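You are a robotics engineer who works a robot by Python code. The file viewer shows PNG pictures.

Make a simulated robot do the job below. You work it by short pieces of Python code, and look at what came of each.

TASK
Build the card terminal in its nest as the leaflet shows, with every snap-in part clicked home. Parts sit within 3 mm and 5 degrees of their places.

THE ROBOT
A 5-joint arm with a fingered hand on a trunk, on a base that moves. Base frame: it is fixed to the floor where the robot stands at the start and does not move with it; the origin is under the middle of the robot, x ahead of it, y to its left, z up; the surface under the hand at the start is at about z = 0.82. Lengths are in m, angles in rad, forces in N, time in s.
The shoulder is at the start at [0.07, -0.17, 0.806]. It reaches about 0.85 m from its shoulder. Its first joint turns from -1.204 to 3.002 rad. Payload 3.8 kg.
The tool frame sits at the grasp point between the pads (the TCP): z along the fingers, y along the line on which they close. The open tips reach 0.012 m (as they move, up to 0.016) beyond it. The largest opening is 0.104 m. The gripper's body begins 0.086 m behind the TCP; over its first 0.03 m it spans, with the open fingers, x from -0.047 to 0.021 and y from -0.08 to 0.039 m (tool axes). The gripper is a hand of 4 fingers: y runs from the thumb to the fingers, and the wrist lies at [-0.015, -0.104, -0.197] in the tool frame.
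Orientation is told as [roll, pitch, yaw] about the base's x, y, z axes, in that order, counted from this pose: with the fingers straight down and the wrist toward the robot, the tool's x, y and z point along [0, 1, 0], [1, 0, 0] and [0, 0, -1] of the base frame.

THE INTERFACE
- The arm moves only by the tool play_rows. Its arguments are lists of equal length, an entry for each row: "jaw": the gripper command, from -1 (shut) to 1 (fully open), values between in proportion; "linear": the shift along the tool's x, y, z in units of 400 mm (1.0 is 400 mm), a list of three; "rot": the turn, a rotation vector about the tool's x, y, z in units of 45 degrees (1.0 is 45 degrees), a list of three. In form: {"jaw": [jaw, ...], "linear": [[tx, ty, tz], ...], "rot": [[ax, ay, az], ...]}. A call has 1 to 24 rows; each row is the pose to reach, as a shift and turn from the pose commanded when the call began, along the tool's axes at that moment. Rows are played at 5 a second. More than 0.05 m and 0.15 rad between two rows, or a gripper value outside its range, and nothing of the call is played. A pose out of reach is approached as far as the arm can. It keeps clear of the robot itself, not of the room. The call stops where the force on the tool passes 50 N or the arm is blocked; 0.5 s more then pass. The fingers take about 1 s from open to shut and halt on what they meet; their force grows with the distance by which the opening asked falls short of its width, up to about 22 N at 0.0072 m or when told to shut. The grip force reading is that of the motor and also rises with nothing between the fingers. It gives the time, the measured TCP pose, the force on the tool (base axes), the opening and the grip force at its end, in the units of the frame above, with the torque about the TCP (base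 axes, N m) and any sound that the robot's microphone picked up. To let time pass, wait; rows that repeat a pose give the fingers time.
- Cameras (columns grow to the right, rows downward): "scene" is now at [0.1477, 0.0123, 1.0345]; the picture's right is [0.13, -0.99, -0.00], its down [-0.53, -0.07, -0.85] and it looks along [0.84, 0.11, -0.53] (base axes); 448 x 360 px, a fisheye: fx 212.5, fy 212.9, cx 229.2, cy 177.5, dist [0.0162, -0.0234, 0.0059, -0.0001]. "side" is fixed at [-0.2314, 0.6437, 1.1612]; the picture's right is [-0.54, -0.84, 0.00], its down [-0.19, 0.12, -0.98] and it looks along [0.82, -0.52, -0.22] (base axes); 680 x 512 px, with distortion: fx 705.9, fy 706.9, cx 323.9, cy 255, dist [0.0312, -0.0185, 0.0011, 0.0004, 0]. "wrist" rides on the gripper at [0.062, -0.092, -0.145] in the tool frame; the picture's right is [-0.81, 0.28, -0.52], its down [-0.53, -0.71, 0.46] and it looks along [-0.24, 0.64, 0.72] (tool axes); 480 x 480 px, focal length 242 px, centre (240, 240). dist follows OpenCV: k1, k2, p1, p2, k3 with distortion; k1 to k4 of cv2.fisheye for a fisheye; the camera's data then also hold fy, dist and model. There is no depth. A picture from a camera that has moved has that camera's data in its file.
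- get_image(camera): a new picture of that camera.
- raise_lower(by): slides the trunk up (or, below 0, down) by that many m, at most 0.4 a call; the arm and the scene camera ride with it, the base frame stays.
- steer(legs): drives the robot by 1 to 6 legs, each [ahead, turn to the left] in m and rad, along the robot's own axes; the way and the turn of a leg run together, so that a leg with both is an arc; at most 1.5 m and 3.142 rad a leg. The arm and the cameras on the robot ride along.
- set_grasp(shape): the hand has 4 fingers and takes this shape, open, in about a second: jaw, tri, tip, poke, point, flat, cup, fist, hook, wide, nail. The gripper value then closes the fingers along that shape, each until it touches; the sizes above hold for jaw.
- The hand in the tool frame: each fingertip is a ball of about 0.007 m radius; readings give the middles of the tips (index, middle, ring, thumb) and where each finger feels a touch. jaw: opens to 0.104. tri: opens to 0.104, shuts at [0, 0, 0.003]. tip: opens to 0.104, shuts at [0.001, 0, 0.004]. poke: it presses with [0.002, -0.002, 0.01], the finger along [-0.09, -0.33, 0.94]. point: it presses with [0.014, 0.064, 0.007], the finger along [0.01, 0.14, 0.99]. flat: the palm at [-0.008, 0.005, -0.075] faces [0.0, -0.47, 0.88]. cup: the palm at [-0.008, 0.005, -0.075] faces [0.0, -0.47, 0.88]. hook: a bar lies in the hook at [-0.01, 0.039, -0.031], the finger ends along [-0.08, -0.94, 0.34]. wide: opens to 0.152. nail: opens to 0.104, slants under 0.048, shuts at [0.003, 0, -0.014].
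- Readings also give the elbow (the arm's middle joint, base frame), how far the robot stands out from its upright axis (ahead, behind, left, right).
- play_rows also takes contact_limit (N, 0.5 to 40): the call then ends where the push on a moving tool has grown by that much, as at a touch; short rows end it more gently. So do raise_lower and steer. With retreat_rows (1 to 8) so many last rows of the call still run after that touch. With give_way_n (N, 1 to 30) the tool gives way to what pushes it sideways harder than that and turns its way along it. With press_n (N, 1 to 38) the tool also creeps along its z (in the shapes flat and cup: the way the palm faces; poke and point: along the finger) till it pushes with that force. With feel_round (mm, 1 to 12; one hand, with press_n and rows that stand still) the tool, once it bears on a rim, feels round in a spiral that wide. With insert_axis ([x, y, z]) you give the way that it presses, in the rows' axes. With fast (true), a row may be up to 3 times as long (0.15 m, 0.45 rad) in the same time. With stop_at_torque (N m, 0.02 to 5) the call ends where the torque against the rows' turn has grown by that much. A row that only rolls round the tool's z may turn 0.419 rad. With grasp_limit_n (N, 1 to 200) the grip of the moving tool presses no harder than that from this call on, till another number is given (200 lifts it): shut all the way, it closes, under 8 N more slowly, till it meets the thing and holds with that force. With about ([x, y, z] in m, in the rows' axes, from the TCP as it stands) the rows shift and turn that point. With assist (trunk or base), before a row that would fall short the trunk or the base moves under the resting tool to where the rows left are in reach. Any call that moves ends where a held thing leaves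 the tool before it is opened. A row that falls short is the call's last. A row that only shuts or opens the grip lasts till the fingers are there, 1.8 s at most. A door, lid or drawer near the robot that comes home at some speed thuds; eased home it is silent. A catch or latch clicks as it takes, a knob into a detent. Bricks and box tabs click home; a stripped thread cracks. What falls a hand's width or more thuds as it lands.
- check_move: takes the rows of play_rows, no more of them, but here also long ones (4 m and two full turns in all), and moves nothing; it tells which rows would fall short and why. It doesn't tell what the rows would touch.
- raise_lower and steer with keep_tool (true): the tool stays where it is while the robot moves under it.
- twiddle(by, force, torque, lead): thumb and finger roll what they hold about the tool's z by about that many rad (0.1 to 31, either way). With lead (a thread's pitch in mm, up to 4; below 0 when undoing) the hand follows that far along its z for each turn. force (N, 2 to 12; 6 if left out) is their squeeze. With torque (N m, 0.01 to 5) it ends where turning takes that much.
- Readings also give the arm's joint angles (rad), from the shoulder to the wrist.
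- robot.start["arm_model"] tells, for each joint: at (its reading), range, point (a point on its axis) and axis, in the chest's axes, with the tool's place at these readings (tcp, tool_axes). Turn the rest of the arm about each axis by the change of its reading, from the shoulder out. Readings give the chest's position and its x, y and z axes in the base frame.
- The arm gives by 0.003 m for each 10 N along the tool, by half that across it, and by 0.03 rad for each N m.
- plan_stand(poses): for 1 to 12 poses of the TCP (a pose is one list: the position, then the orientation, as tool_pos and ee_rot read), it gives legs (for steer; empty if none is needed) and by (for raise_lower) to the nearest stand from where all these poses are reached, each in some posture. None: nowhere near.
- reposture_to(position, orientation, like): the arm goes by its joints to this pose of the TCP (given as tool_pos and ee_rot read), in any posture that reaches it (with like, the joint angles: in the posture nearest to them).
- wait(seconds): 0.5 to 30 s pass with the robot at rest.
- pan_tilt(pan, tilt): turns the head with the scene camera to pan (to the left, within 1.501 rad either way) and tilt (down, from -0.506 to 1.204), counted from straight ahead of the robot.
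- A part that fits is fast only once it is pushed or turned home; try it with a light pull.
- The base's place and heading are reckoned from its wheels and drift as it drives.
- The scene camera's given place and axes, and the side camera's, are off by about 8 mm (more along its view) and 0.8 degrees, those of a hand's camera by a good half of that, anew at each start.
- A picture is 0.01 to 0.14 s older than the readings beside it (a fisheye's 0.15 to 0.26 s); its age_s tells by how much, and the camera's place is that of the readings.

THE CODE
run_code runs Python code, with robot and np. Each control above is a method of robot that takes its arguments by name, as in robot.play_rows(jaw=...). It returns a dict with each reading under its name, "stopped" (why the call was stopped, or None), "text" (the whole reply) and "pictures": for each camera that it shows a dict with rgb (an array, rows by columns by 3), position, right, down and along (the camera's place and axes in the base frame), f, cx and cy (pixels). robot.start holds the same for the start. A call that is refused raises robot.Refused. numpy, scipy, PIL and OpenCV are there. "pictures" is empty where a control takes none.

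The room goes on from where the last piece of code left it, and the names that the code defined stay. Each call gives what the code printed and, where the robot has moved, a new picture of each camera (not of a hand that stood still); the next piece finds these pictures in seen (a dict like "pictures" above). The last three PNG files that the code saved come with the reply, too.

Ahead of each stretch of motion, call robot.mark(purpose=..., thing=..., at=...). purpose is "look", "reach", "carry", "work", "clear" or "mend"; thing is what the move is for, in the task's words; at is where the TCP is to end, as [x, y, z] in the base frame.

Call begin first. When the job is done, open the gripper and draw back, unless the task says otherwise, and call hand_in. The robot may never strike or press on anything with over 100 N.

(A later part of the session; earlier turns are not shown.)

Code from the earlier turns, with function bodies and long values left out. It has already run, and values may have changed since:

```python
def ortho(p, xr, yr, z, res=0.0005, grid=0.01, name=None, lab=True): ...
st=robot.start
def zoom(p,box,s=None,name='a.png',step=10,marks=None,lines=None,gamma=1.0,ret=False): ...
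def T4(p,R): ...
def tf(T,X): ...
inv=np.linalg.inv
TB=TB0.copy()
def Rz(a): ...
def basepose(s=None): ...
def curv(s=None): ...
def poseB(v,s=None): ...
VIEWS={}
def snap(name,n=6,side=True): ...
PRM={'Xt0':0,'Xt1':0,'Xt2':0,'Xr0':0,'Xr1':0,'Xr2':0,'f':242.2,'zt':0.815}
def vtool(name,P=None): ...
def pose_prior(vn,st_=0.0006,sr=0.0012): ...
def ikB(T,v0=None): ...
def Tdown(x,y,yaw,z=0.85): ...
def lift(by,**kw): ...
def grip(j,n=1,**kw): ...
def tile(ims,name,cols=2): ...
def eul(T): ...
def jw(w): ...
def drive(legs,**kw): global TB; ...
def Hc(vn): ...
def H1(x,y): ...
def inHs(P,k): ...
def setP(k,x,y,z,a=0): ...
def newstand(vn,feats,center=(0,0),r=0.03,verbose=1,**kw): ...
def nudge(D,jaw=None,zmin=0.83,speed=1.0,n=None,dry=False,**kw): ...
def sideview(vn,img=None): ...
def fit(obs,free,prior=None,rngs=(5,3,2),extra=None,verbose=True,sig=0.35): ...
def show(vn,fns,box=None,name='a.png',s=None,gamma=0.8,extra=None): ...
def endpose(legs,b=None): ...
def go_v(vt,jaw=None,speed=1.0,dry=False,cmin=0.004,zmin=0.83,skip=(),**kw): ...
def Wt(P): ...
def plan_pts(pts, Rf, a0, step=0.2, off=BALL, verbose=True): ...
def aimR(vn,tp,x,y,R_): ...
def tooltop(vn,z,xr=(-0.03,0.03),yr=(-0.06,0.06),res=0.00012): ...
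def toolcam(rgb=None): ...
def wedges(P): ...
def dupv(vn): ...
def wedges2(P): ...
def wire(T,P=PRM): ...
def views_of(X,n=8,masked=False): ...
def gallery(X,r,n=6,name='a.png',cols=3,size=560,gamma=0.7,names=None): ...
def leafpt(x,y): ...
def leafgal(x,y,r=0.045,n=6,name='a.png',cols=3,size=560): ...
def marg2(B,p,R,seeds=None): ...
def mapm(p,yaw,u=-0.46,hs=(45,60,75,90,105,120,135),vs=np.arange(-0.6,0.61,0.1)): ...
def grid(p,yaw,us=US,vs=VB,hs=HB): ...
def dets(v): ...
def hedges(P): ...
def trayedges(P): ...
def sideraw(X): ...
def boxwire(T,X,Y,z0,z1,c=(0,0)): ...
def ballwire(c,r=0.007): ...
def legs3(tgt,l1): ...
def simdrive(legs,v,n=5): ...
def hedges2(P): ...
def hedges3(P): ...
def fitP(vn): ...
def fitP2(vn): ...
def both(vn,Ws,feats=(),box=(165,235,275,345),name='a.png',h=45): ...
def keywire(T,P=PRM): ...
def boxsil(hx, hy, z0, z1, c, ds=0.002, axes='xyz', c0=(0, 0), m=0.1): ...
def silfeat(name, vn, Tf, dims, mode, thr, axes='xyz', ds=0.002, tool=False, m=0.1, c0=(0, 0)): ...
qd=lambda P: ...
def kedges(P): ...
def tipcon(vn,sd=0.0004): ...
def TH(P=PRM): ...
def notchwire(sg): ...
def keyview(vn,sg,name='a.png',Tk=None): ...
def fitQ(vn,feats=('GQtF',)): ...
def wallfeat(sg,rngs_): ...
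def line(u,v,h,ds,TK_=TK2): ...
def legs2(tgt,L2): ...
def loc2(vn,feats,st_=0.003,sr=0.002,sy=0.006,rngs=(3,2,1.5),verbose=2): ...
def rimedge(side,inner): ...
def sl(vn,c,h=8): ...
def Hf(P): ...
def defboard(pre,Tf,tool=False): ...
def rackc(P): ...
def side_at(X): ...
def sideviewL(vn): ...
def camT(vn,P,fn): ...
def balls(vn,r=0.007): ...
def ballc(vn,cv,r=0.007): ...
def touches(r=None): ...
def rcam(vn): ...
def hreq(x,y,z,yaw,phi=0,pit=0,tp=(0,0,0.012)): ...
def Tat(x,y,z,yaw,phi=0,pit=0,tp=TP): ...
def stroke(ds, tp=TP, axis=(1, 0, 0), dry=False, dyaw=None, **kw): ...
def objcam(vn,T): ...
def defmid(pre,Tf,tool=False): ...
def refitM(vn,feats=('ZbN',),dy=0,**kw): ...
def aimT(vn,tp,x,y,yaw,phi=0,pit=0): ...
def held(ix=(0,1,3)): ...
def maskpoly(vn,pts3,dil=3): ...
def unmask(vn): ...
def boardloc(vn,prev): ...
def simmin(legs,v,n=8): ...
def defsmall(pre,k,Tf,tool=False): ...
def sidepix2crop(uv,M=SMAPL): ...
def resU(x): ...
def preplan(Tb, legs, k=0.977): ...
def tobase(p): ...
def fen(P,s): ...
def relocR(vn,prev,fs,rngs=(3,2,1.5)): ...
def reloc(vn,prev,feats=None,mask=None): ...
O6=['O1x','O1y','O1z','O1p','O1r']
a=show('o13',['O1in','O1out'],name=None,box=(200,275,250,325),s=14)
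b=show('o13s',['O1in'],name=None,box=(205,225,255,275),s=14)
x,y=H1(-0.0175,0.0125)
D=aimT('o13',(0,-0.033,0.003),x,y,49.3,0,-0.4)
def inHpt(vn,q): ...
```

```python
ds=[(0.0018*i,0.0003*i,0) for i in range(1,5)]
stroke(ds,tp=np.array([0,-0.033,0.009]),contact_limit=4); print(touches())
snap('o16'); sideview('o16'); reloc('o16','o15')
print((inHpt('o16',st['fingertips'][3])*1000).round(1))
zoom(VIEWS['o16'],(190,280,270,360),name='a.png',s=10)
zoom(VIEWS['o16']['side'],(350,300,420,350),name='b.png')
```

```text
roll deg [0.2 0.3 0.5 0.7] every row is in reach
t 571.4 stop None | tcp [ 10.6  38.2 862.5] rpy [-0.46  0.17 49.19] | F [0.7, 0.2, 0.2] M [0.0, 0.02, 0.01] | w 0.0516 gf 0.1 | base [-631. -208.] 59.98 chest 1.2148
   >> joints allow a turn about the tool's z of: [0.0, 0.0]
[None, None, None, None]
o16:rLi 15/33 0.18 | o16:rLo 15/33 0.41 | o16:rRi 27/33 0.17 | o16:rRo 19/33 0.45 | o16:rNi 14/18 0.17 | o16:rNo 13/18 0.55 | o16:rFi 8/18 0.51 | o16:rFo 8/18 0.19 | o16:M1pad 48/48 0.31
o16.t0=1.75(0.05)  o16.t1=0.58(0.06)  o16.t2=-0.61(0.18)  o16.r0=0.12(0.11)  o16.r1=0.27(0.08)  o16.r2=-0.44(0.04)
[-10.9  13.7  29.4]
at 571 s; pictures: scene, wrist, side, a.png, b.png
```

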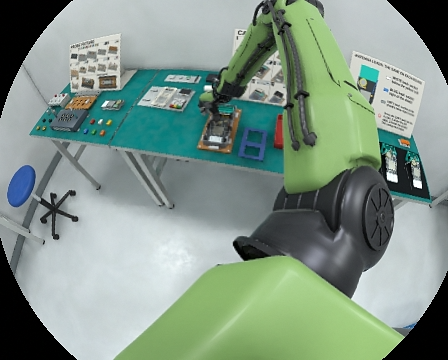

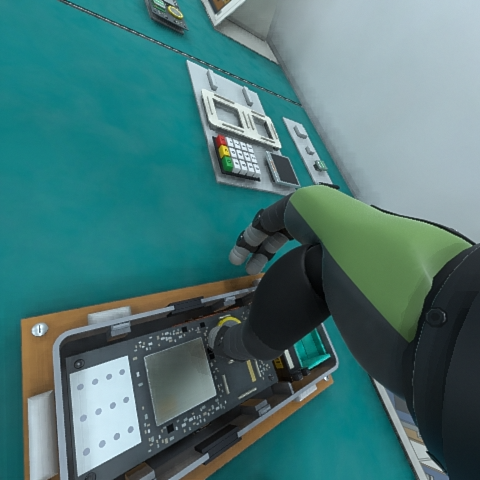

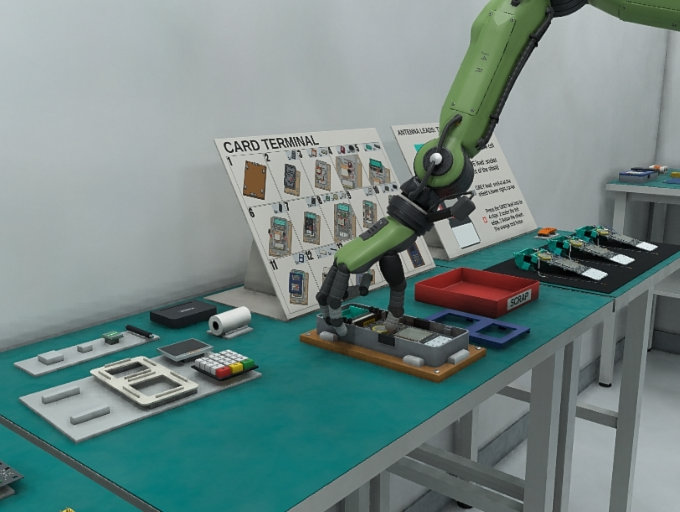

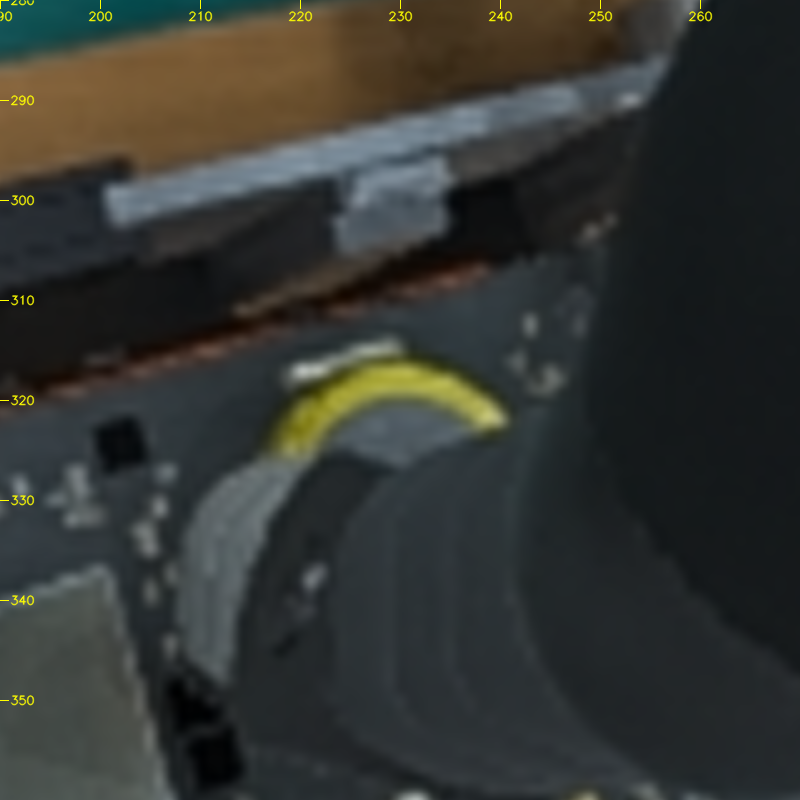

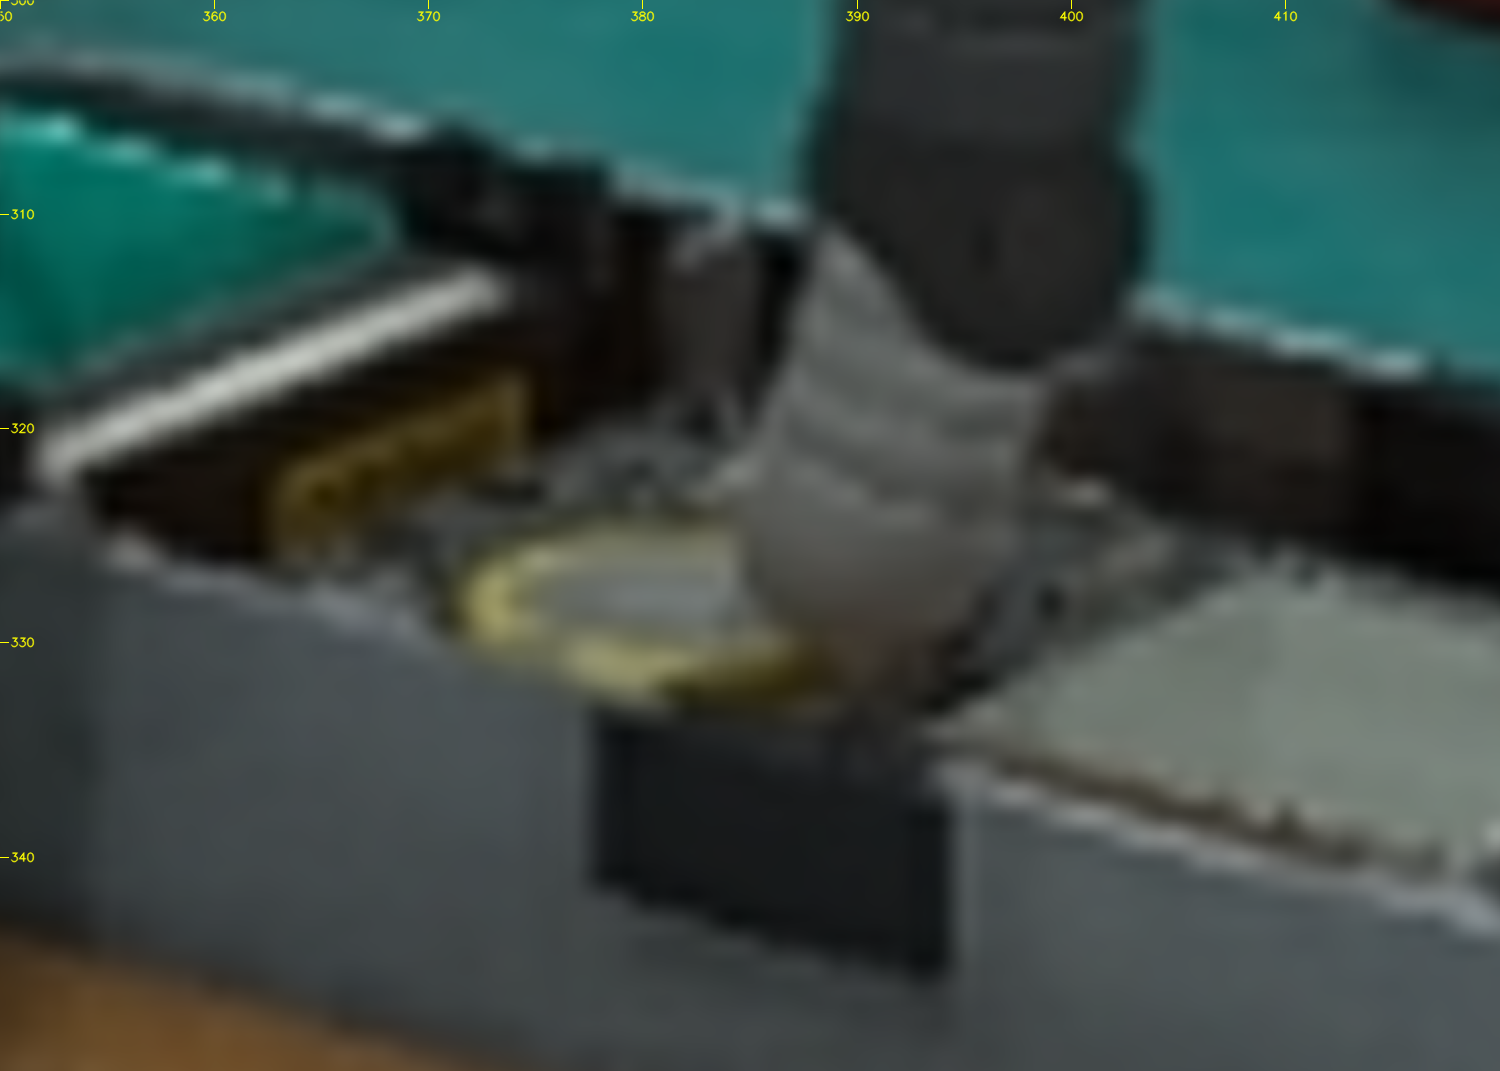

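```python
robot.mark(purpose='work',thing='coin cell',at=tobase([0.005,0.013,0.862]))
x,y=H1(0.005,0.0133)
D=aimT('o16',(0,-0.001,0.011),x,y,49.3,0,0); dz=nudge(D,dry=True)
lift(0.012-dz)
nudge(D,jaw=-1,n=4,grasp_limit_n=14)
if st['gripper_width']>0.002: grip(-1,1)
snap('o17'); sideview('o17'); reloc('o17','o16')
print((inHpt('o17',(0,-0.001,0.011))*1000).round(1))
setP('O1',0.005,0.0133,0.0205,0)
fit([('o17','O1in'),('o17s','O1in')],O6,rngs=(3,2,1.5),verbose=2)
a=show('o17',['O1in','O1out'],name=None,box=(190,275,250,335),s=12); b=show('o17s',['O1in'],name=None,box=(200,220,260,280),s=12)
tile([a,b],'a.png')
```

```text
nudge mm [ -6.66 -24.79  -6.93] chest off -0.0
t 572.4 stop None | tcp [ 11.6  39.7 879.9] rpy [-0.4  -0.06 49.08] | F [0.4, -0.1, -0.1] M [0.01, 0.03, -0.03] | w 0.0516 gf 0.0 | base [-631. -208.] 59.98 chest 1.2309
nudge mm [ -6.67 -24.89  -6.98] chest off 2.5
t 573.7 stop None | tcp [  4.4  14.6 873.2] rpy [-0.63  0.11 49.71] | F [-0.4, 0.3, -0.1] M [-0.01, -0.01, -0.04] | w 0.0122 gf 0.0 | base [-630.9 -208. ] 59.98 chest 1.2343
   >> joints allow a turn about the tool's z of: [0.0, 0.0]
t 574.6 stop None | tcp [  4.6  14.7 873.1] rpy [-0.63  0.23 49.71] | F [0.0, 0.9, 1.2] M [-0.01, 0.03, -0.01] | w 0.0 gf 14.1 | base [-631.  -207.9] 59.97 chest 1.2343
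   >> mean force: [-0.15, -0.06, -0.15]
   >> joints allow a turn about the tool's z of: [0.0, 0.0]
   tips [[0.0092, 0.0036, 0.0041], [-0.0092, 0.0037, 0.0021], [-0.0248, -0.0065, -0.0584], [-0.0007, -0.0029, 0.0023]]
o17:rLi 14/33 0.21 | o17:rLo 12/33 0.24 | o17:rRi 33/33 0.18 | o17:rRo 27/33 0.28 | o17:rNi 18/18 0.10 | o17:rNo 18/18 0.77 | o17:rFi 2/18 0.66 | o17:rFo 2/18 0.06 | o17:M1pad 48/48 0.29
o17.t0=1.39(0.06)  o17.t1=0.05(0.07)  o17.t2=0.22(0.20)  o17.r0=0.11(0.11)  o17.r1=0.29(0.10)  o17.r2=-0.25(0.04)
[ 5.2 14.  32.8]
o17:O1in 15/24 0.20 | o17s:O1in 20/24 0.30
O1x=4.17(0.27)  O1y=13.32(0.18)  O1z=20.53(0.19)  O1p=4.51(1.40)  O1r=4.41(1.34)
at 575 s; pictures: scene, wrist, side, a.png
```

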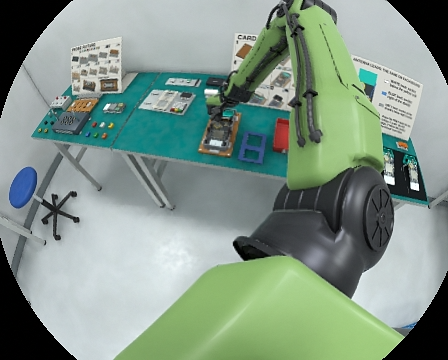

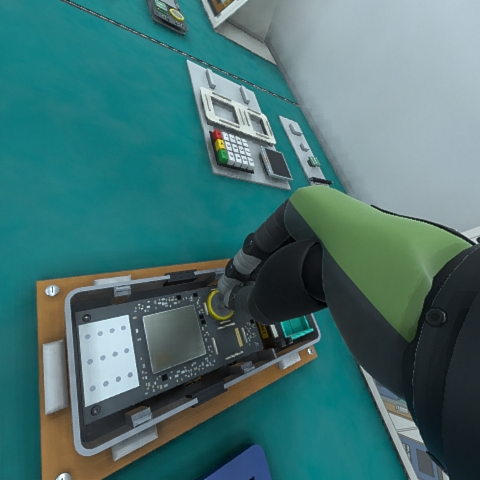

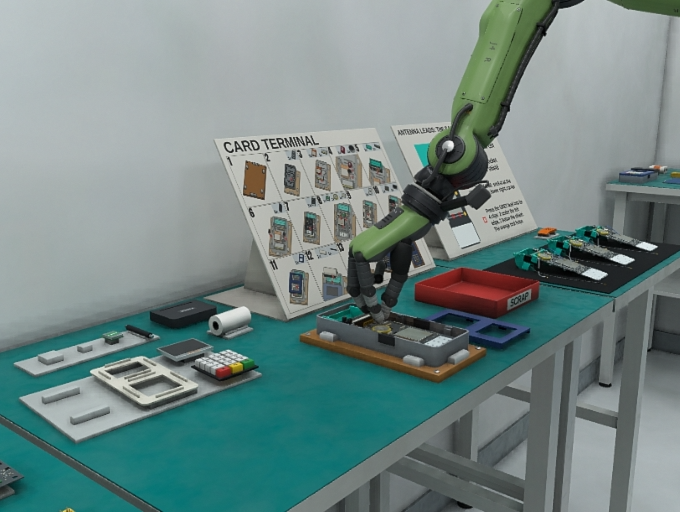

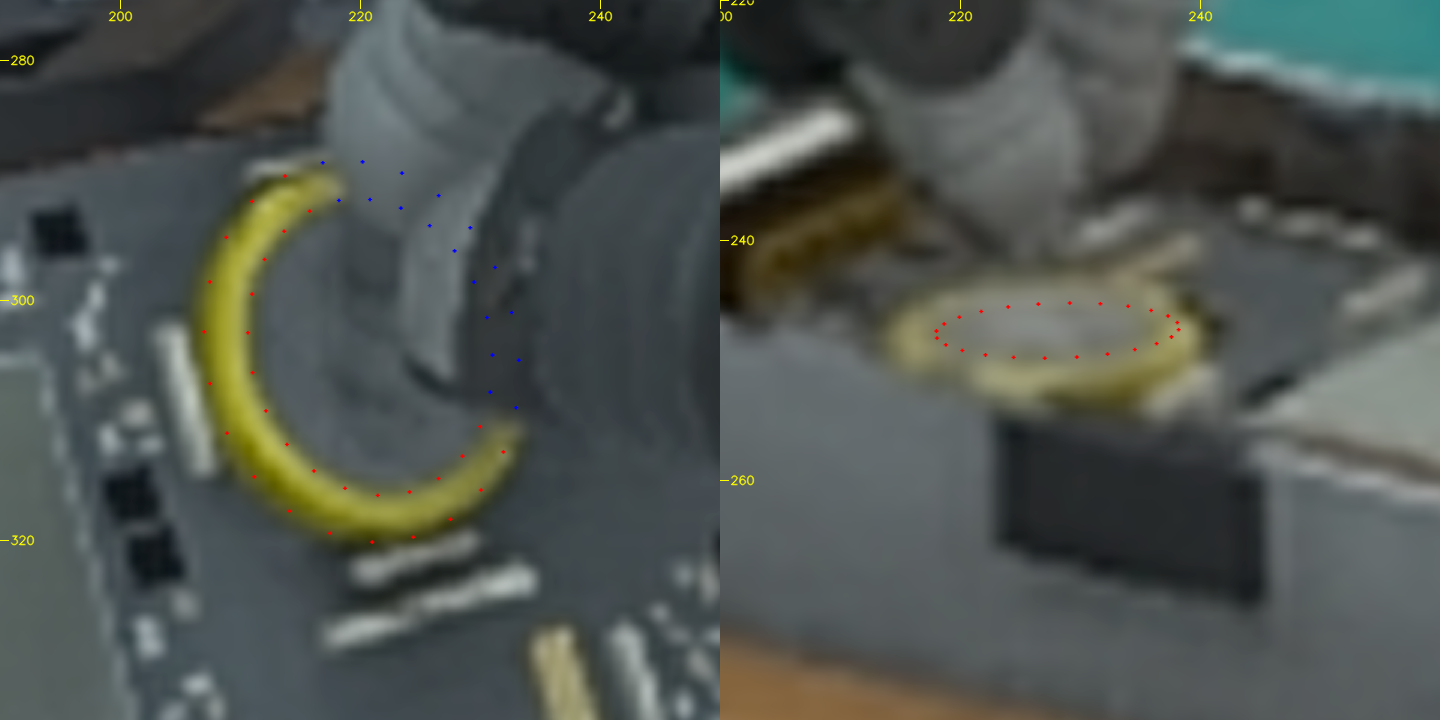

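```python
lift(-0.020,contact_limit=13); print(touches())
snap('o18'); sideview('o18')
zoom(VIEWS['o18'],(190,260,270,340),name='a.png',s=10)
zoom(VIEWS['o18']['side'],(350,300,420,350),name='b.png')
```

```text
t 576.4 stop the force on the tool changed by as much as was asked; the commanded pose is now the measured one | tcp [  7.4  16.9 862. ] rpy [-0.46 -0.63 49.94] | F [-0.5, -3.7, 6.6] M [0.0, 0.01, 0.04] | w 0.0 gf 14.3 | base [-630.9 -208. ] 59.98 chest 1.2172
   >> heard: snap
   >> stopped: the force on the tool changed by as much as was asked; the commanded pose is now the measured one
[None, None, None, None]
at 576 s; pictures: scene, wrist, side, a.png, b.png
```

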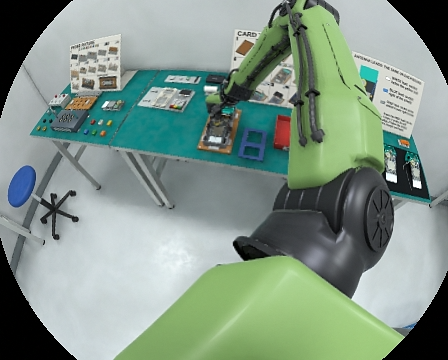

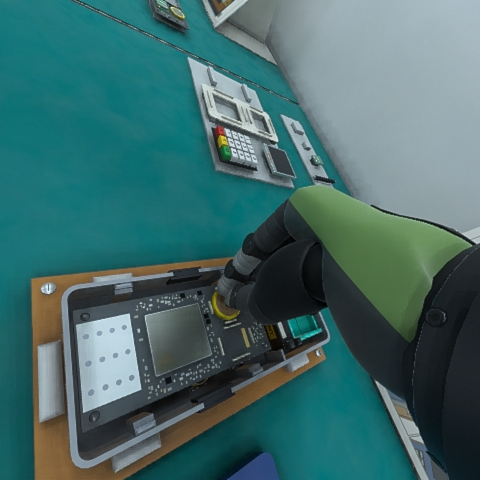

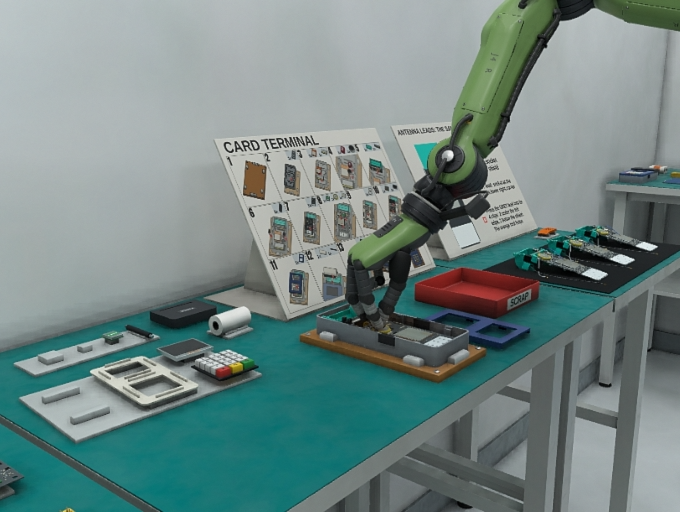

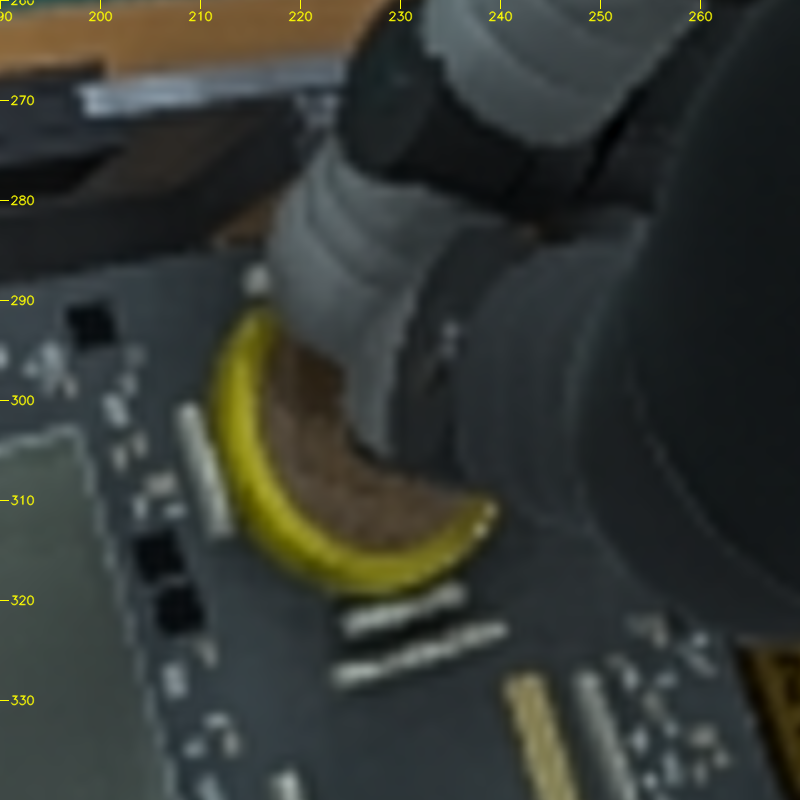

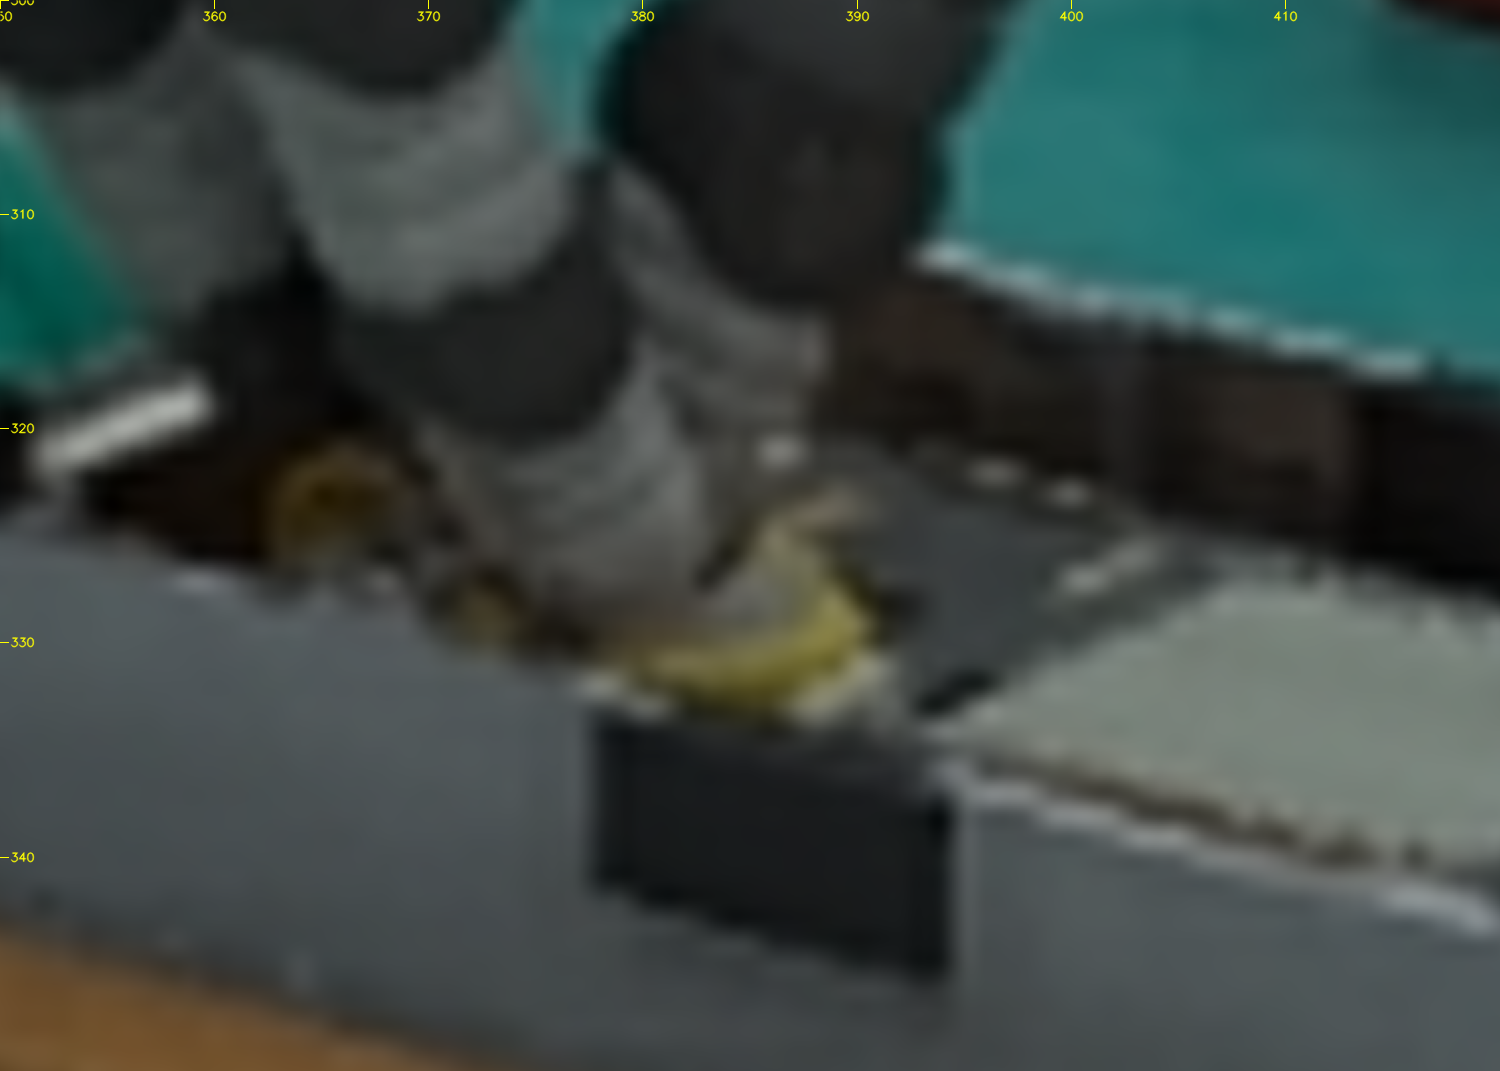

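```python
robot.mark(purpose='clear',thing='coin cell',at=tobase([0.005,0.015,0.90]))
lift(0.035)
snap('o19'); sideview('o19'); reloc('o19','o17')
setP('O1',0.005,0.0133,0.0205,0)
fit([('o19','O1in'),('o19s','O1in')],O6,rngs=(3,2,1.5),verbose=2)
a=show('o19',['O1in','O1out'],name=None,box=(180,280,240,340),s=12); b=show('o19s',['O1in'],name=None,box=(200,220,260,280),s=12)
tile([a,b],'a.png')
b=basepose()
TKr={'radio':((0.303,0.229,0.838),86),'rp':((0.005,-0.015,0.86),90)}
line(b[0],b[1],np.degrees(b[2]),np.arange(-0.1,0.55,0.05),TKr)
```

```text
t 577.6 stop None | tcp [  7.6  17.1 895.2] rpy [-0.46 -0.57 49.94] | F [-0.6, 0.0, -0.4] M [0.04, -0.01, 0.03] | w 0.0 gf 13.8 | base [-630.8 -208.1] 60.0 chest 1.2525
o19:rLi 14/33 0.32 | o19:rLo 12/33 0.11 | o19:rRi 33/33 0.17 | o19:rRo 31/33 0.34 | o19:rNi 18/18 0.13 | o19:rNo 18/18 0.59 | o19:rFi 3/18 0.47 | o19:rFo 3/18 0.23 | o19:M1pad 48/48 0.34
o19.t0=1.18(0.09)  o19.t1=-0.48(0.11)  o19.t2=-0.11(0.22)  o19.r0=0.10(0.11)  o19.r1=0.30(0.10)  o19.r2=-0.30(0.05)
o19:O1in 24/24 0.21 | o19s:O1in 20/24 0.30
O1x=4.27(0.20)  O1y=13.33(0.16)  O1z=20.59(0.19)  O1p=4.17(1.15)  O1r=4.79(1.23)
line -0.6308365225543549 -0.20807523517374582 60.00182395275826      radio         rp
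-0.10 (-0.68,-0.29) leg 0.91      -           -     
-0.05 (-0.66,-0.25) leg 0.86      -       0.38 h1.10
 0.00 (-0.63,-0.21) leg 0.81      -       0.44 h1.18
 0.05 (-0.61,-0.16) leg 0.76      -       0.44 h1.23
 0.10 (-0.58,-0.12) leg 0.72      -       0.44 h1.28
 0.15 (-0.56,-0.08) leg 0.67      -       0.41 h1.31
 0.20 (-0.53,-0.03) leg 0.62      -       0.33 h1.34
 0.25 (-0.51,0.01) leg 0.57      -       0.25 h1.37
 0.30 (-0.48,0.05) leg 0.52      -       0.17 h1.39
 0.35 (-0.46,0.10) leg 0.48  0.12 h1.04  0.10 h1.41
 0.40 (-0.43,0.14) leg 0.43  0.32 h1.14  0.03 h1.42
 0.45 (-0.41,0.18) leg 0.39  0.36 h1.20      -     
 0.50 (-0.38,0.22) leg 0.34  0.39 h1.24      -
at 578 s; pictures: scene, wrist, side, a.png
```

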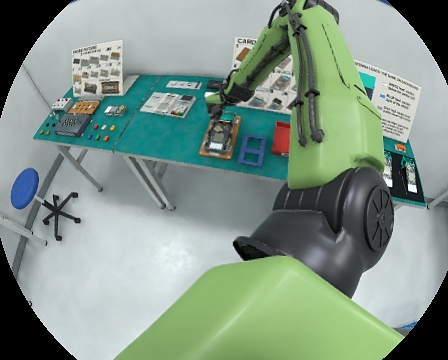

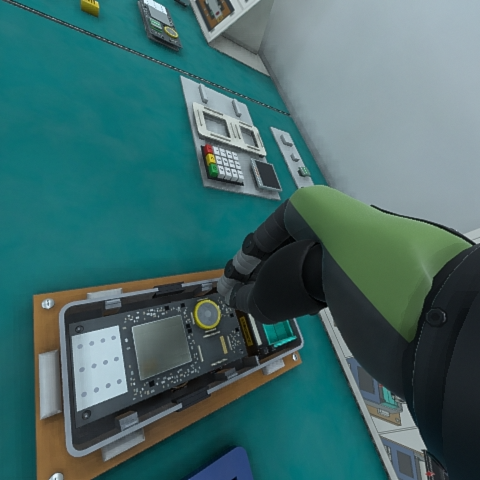

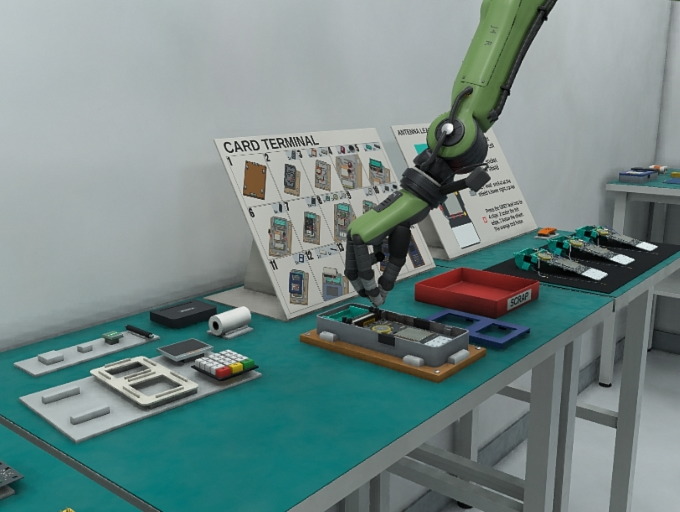

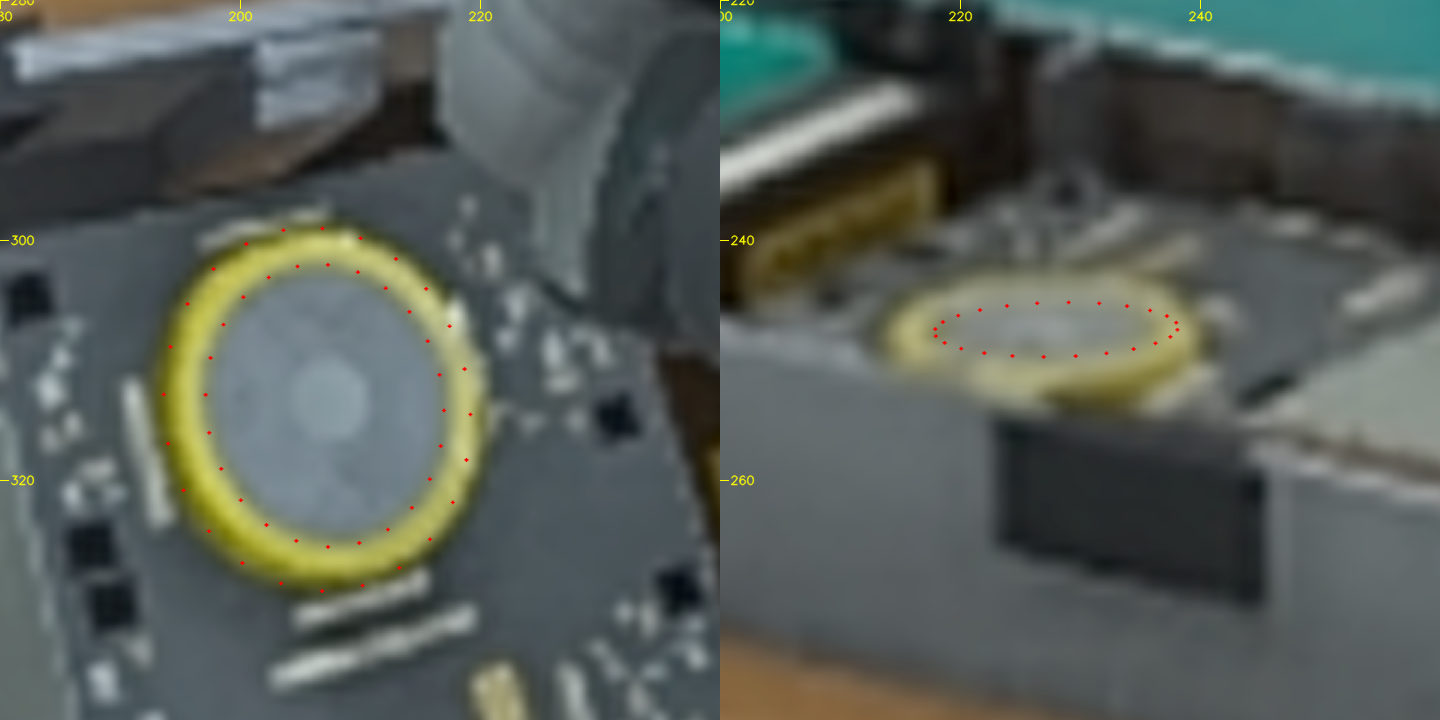

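```python
Tc=Tdown(0.302,0.229,86,0.872); v0=curv()
for d in (0.44,0.45,0.46):
    v=preplan(Tc,[[d,0]]); vv=v.copy(); vv[5]=v0[5]; print(d,v.round(3),(v-v0).round(3),eul(TB@poseB(vv)),simmin([[d,0]],v0),endpose([[d*0.977,0]],basepose()))
c=simmin([[0.445,0]],v0); assert c[0][0]>0.01
robot.mark(purpose='reach',thing='radio module',at=[0.70,0.41,0.84])
drive([[0.445,0]])
snap('r0')
newstand('r0',['ZtL','ZtF','FtL','FtF','FfF','FfL','FnF','FnL'],center=(0.2,0.35))
v=ikB(inv(TB)@Tc); print(v.round(3)); print(eul(go_v(v,dry=True)))
```

```text
0.44 [-0.909  1.81   1.105  0.74   1.447  1.21 ] [ 0.103 -0.408 -0.593  1.012 -0.913 -0.042] [  87.07 -143.29  914.13] mm [-180.    0.  176.] deg ((0.0416, 'housing', 10), np.float64(0.38), [[0.04, 0.06], [0.15, 0.25]]) (np.float64(-0.41590837404057823), np.float64(0.16421860761235235), np.float64(60.00182395275826))
0.45 [-0.916  1.785  1.117  0.727  1.422  1.221] [ 0.096 -0.433 -0.581  0.999 -0.938 -0.032] [  82.19 -151.76  903.35] mm [-180.   -0.  176.] deg ((0.0417, 'housing', 10), np.float64(0.39), [[0.04, 0.07], [0.15, 0.26]]) (np.float64(-0.4110236433925379), np.float64(0.1726798313120364), np.float64(60.00182395275826))
0.46 [-0.923  1.761  1.127  0.716  1.397  1.231] [ 0.089 -0.457 -0.571  0.988 -0.963 -0.021] [  77.3  -160.22  893.17] mm [-180.   -0.  176.] deg ((0.0417, 'housing', 10), np.float64(0.4), [[0.04, 0.07], [0.15, 0.27]]) (np.float64(-0.40613891274449754), np.float64(0.18114105501172045), np.float64(60.00182395275826))
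odometry [-407.5169  179.714 ] 59.90676653453739 commanded -408.3487908882374 177.3131523758348 60.00182395275826
t 580.1 stop None | tcp [230.5 403.6 893.7] rpy [-0.63 -0.23 49.81] | F [0.6, 0.8, -0.1] M [-0.03, -0.01, 0.04] | w 0.0 gf 14.3 | base [-407.5  179.7] 59.89 chest 1.2521
coarse 19.356060606060606 [-4.  2.  0.] 0.0
r0:ZtL 29/30 0.07 | r0:ZtF 14/30 0.23 | r0:FtL 13/22 0.10 | r0:FtF 5/12 0.39 | r0:FfF 2/10 1.01 | r0:FfL 7/8 0.12 | r0:FnF 0/10 0.00 | r0:FnL 0/10 0.00
S17x=-1.07(1.15)  S17y=0.78(0.92)  S17h=-0.05(0.13)
base [-404.4  178.8] 59.84
[-0.921  1.766  1.139  0.705  1.4    1.231]
rows 6 z min 0.8926 max 0.8939 end 0.8934 (0.0203, 'wall', 19) every row is in reach
[302.   229.   894.28] mm [-180.    0.  176.] deg
at 580 s; pictures: scene, wrist, side
```

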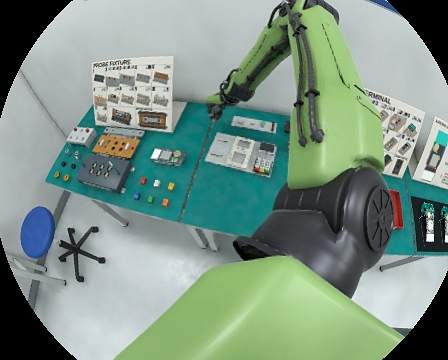

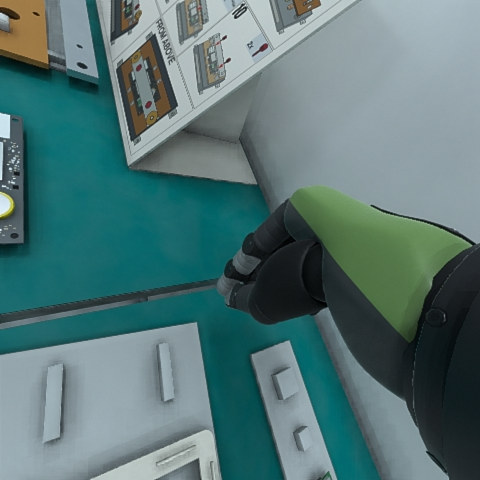

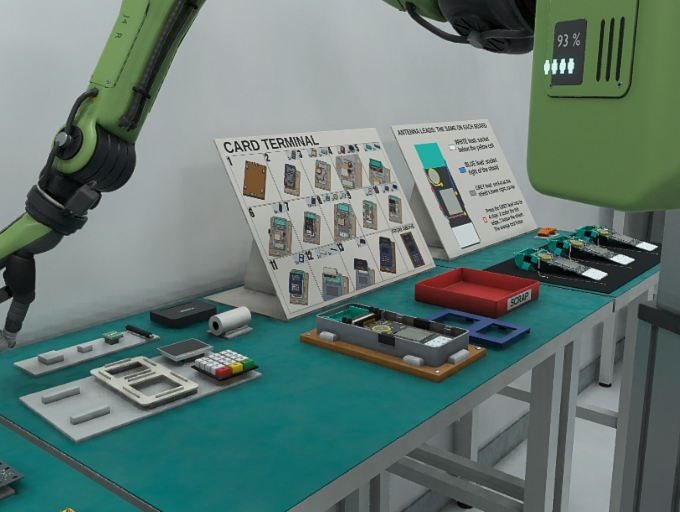

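```python
def avgside(names): return np.mean([VIEWS[n]['side']['rgb'].astype(float) for n in names],0).astype(np.uint8)
sd=avgside(['o6','o7','o8','o9','o10','o11','o12','o13','o14','o15','o16','o17','o18','o19'])
a=zoom(sd,(96,324,130,350),s=24,name=None,ret=True,gamma=0.8)
b_=zoom(VIEWS['n5'],(150,398,222,474),s=9,name=None,ret=True,gamma=0.8)
c_=zoom(VIEWS['o5'],(218,325,272,372),s=14,name=None,ret=True,gamma=0.8)
d_=zoom(VIEWS['o2'],(210,325,264,372),s=14,name=None,ret=True,gamma=0.8)
tile([a,b_,c_,d_],'a.png',2)
```

```text
at 580 s; pictures: a.png
```

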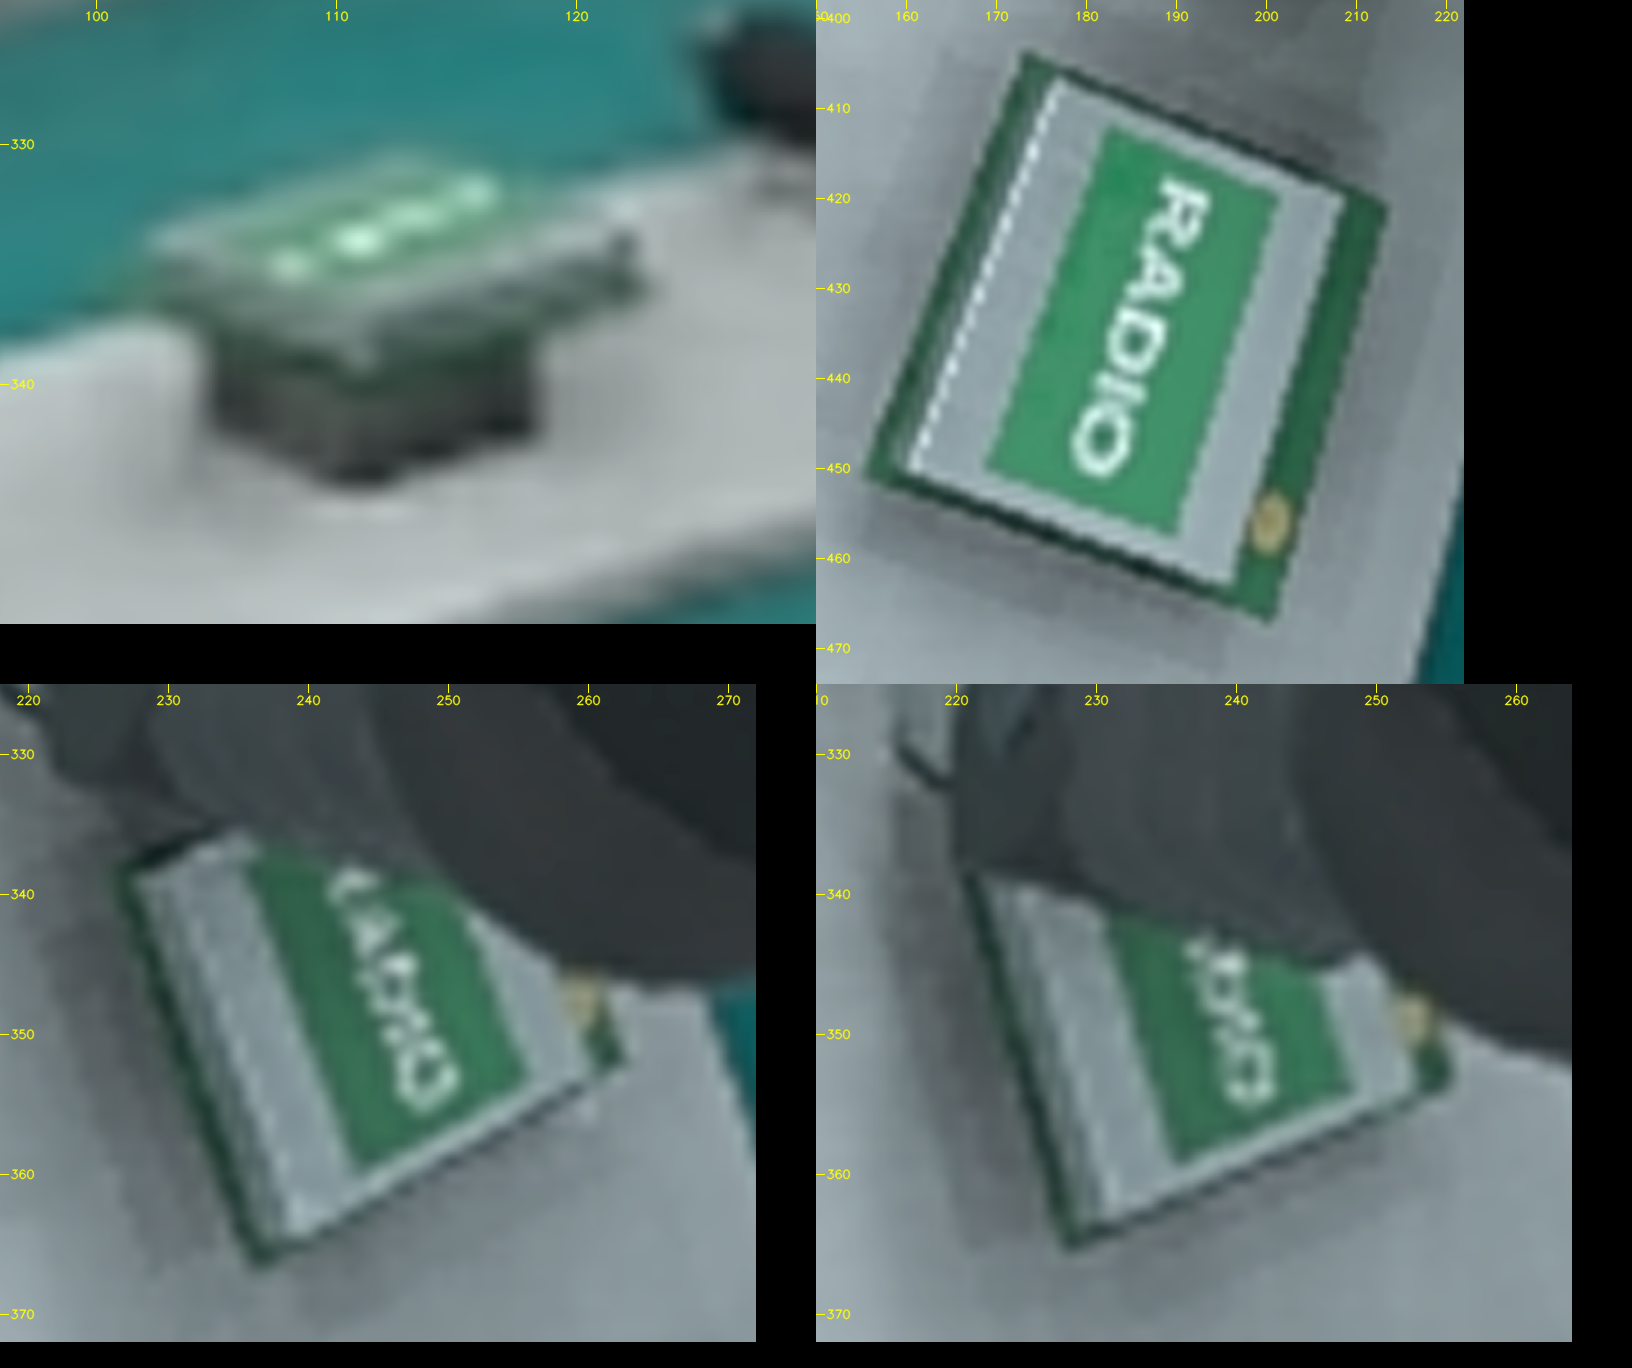

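```python
Tc=Tat(0.3015,0.2285,0.872,84,0,-2,tp=(0,0,0.010)); v=ikB(inv(TB)@Tc); print(v.round(3)); Te=go_v(v,dry=True); print(eul(Te))
go_v(v,jaw=jw(0.012),zmin=0.86)
snap('r1'); sideviewL('r1')
vp=pose_prior('r1',0.004,0.002); vp['r1.r2']=(0,0.008)
fit([('r1',f) for f in ['ZtL','ZtF','FtF','FtL','FfF','FfL','FfR','FtR']],list(vp),vp,rngs=(5,4,3,2),verbose=2)
print(st['fingertips'])
show('r1',['YtF','YtL','YbN','Alab','ZtF','FtF'],name='a.png',box=(120,200,340,420))
```

```text
[-0.892  1.727  1.154  0.68   1.397  1.244]
rows 6 z min 0.8903 max 0.8946 end 0.8903 (0.0252, 'wall', 19) every row is in reach
[301.46 228.15 891.16] mm [178.   0. 174.] deg
rows 6 z min 0.8903 max 0.8946 end 0.8903 (0.0252, 'wall', 19) every row is in reach
t 581.8 stop None | tcp [303.5 226.  892. ] rpy [-0.06 -2.18 83.85] | F [-0.4, -0.4, 0.0] M [0.01, 0.0, 0.02] | w 0.0108 gf 0.1 | base [-404.6  178.8] 59.76 chest 1.251
   >> joints allow a turn about the tool's z of: [0.0, 0.0]
r1:ZtL 30/30 0.12 | r1:ZtF 30/30 0.17 | r1:FtF 12/12 1.56 | r1:FtL 22/22 0.21 | r1:FfF 10/10 1.06 | r1:FfL 8/8 0.06 | r1:FfR 8/8 0.15 | r1:FtR 16/22 0.14
r1.t0=1.45(0.17)  r1.t1=-1.97(0.34)  r1.t2=-0.35(0.67)  r1.r0=0.11(0.11)  r1.r1=0.02(0.10)  r1.r2=0.19(0.08)
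[[0.0096, 0.0125, 0.0037], [-0.0091, 0.0124, 0.0037], [-0.0248, -0.0067, -0.0564], [-0.0006, -0.0142, 0.0027]]
at 582 s; pictures: scene, wrist, side, a.png
```

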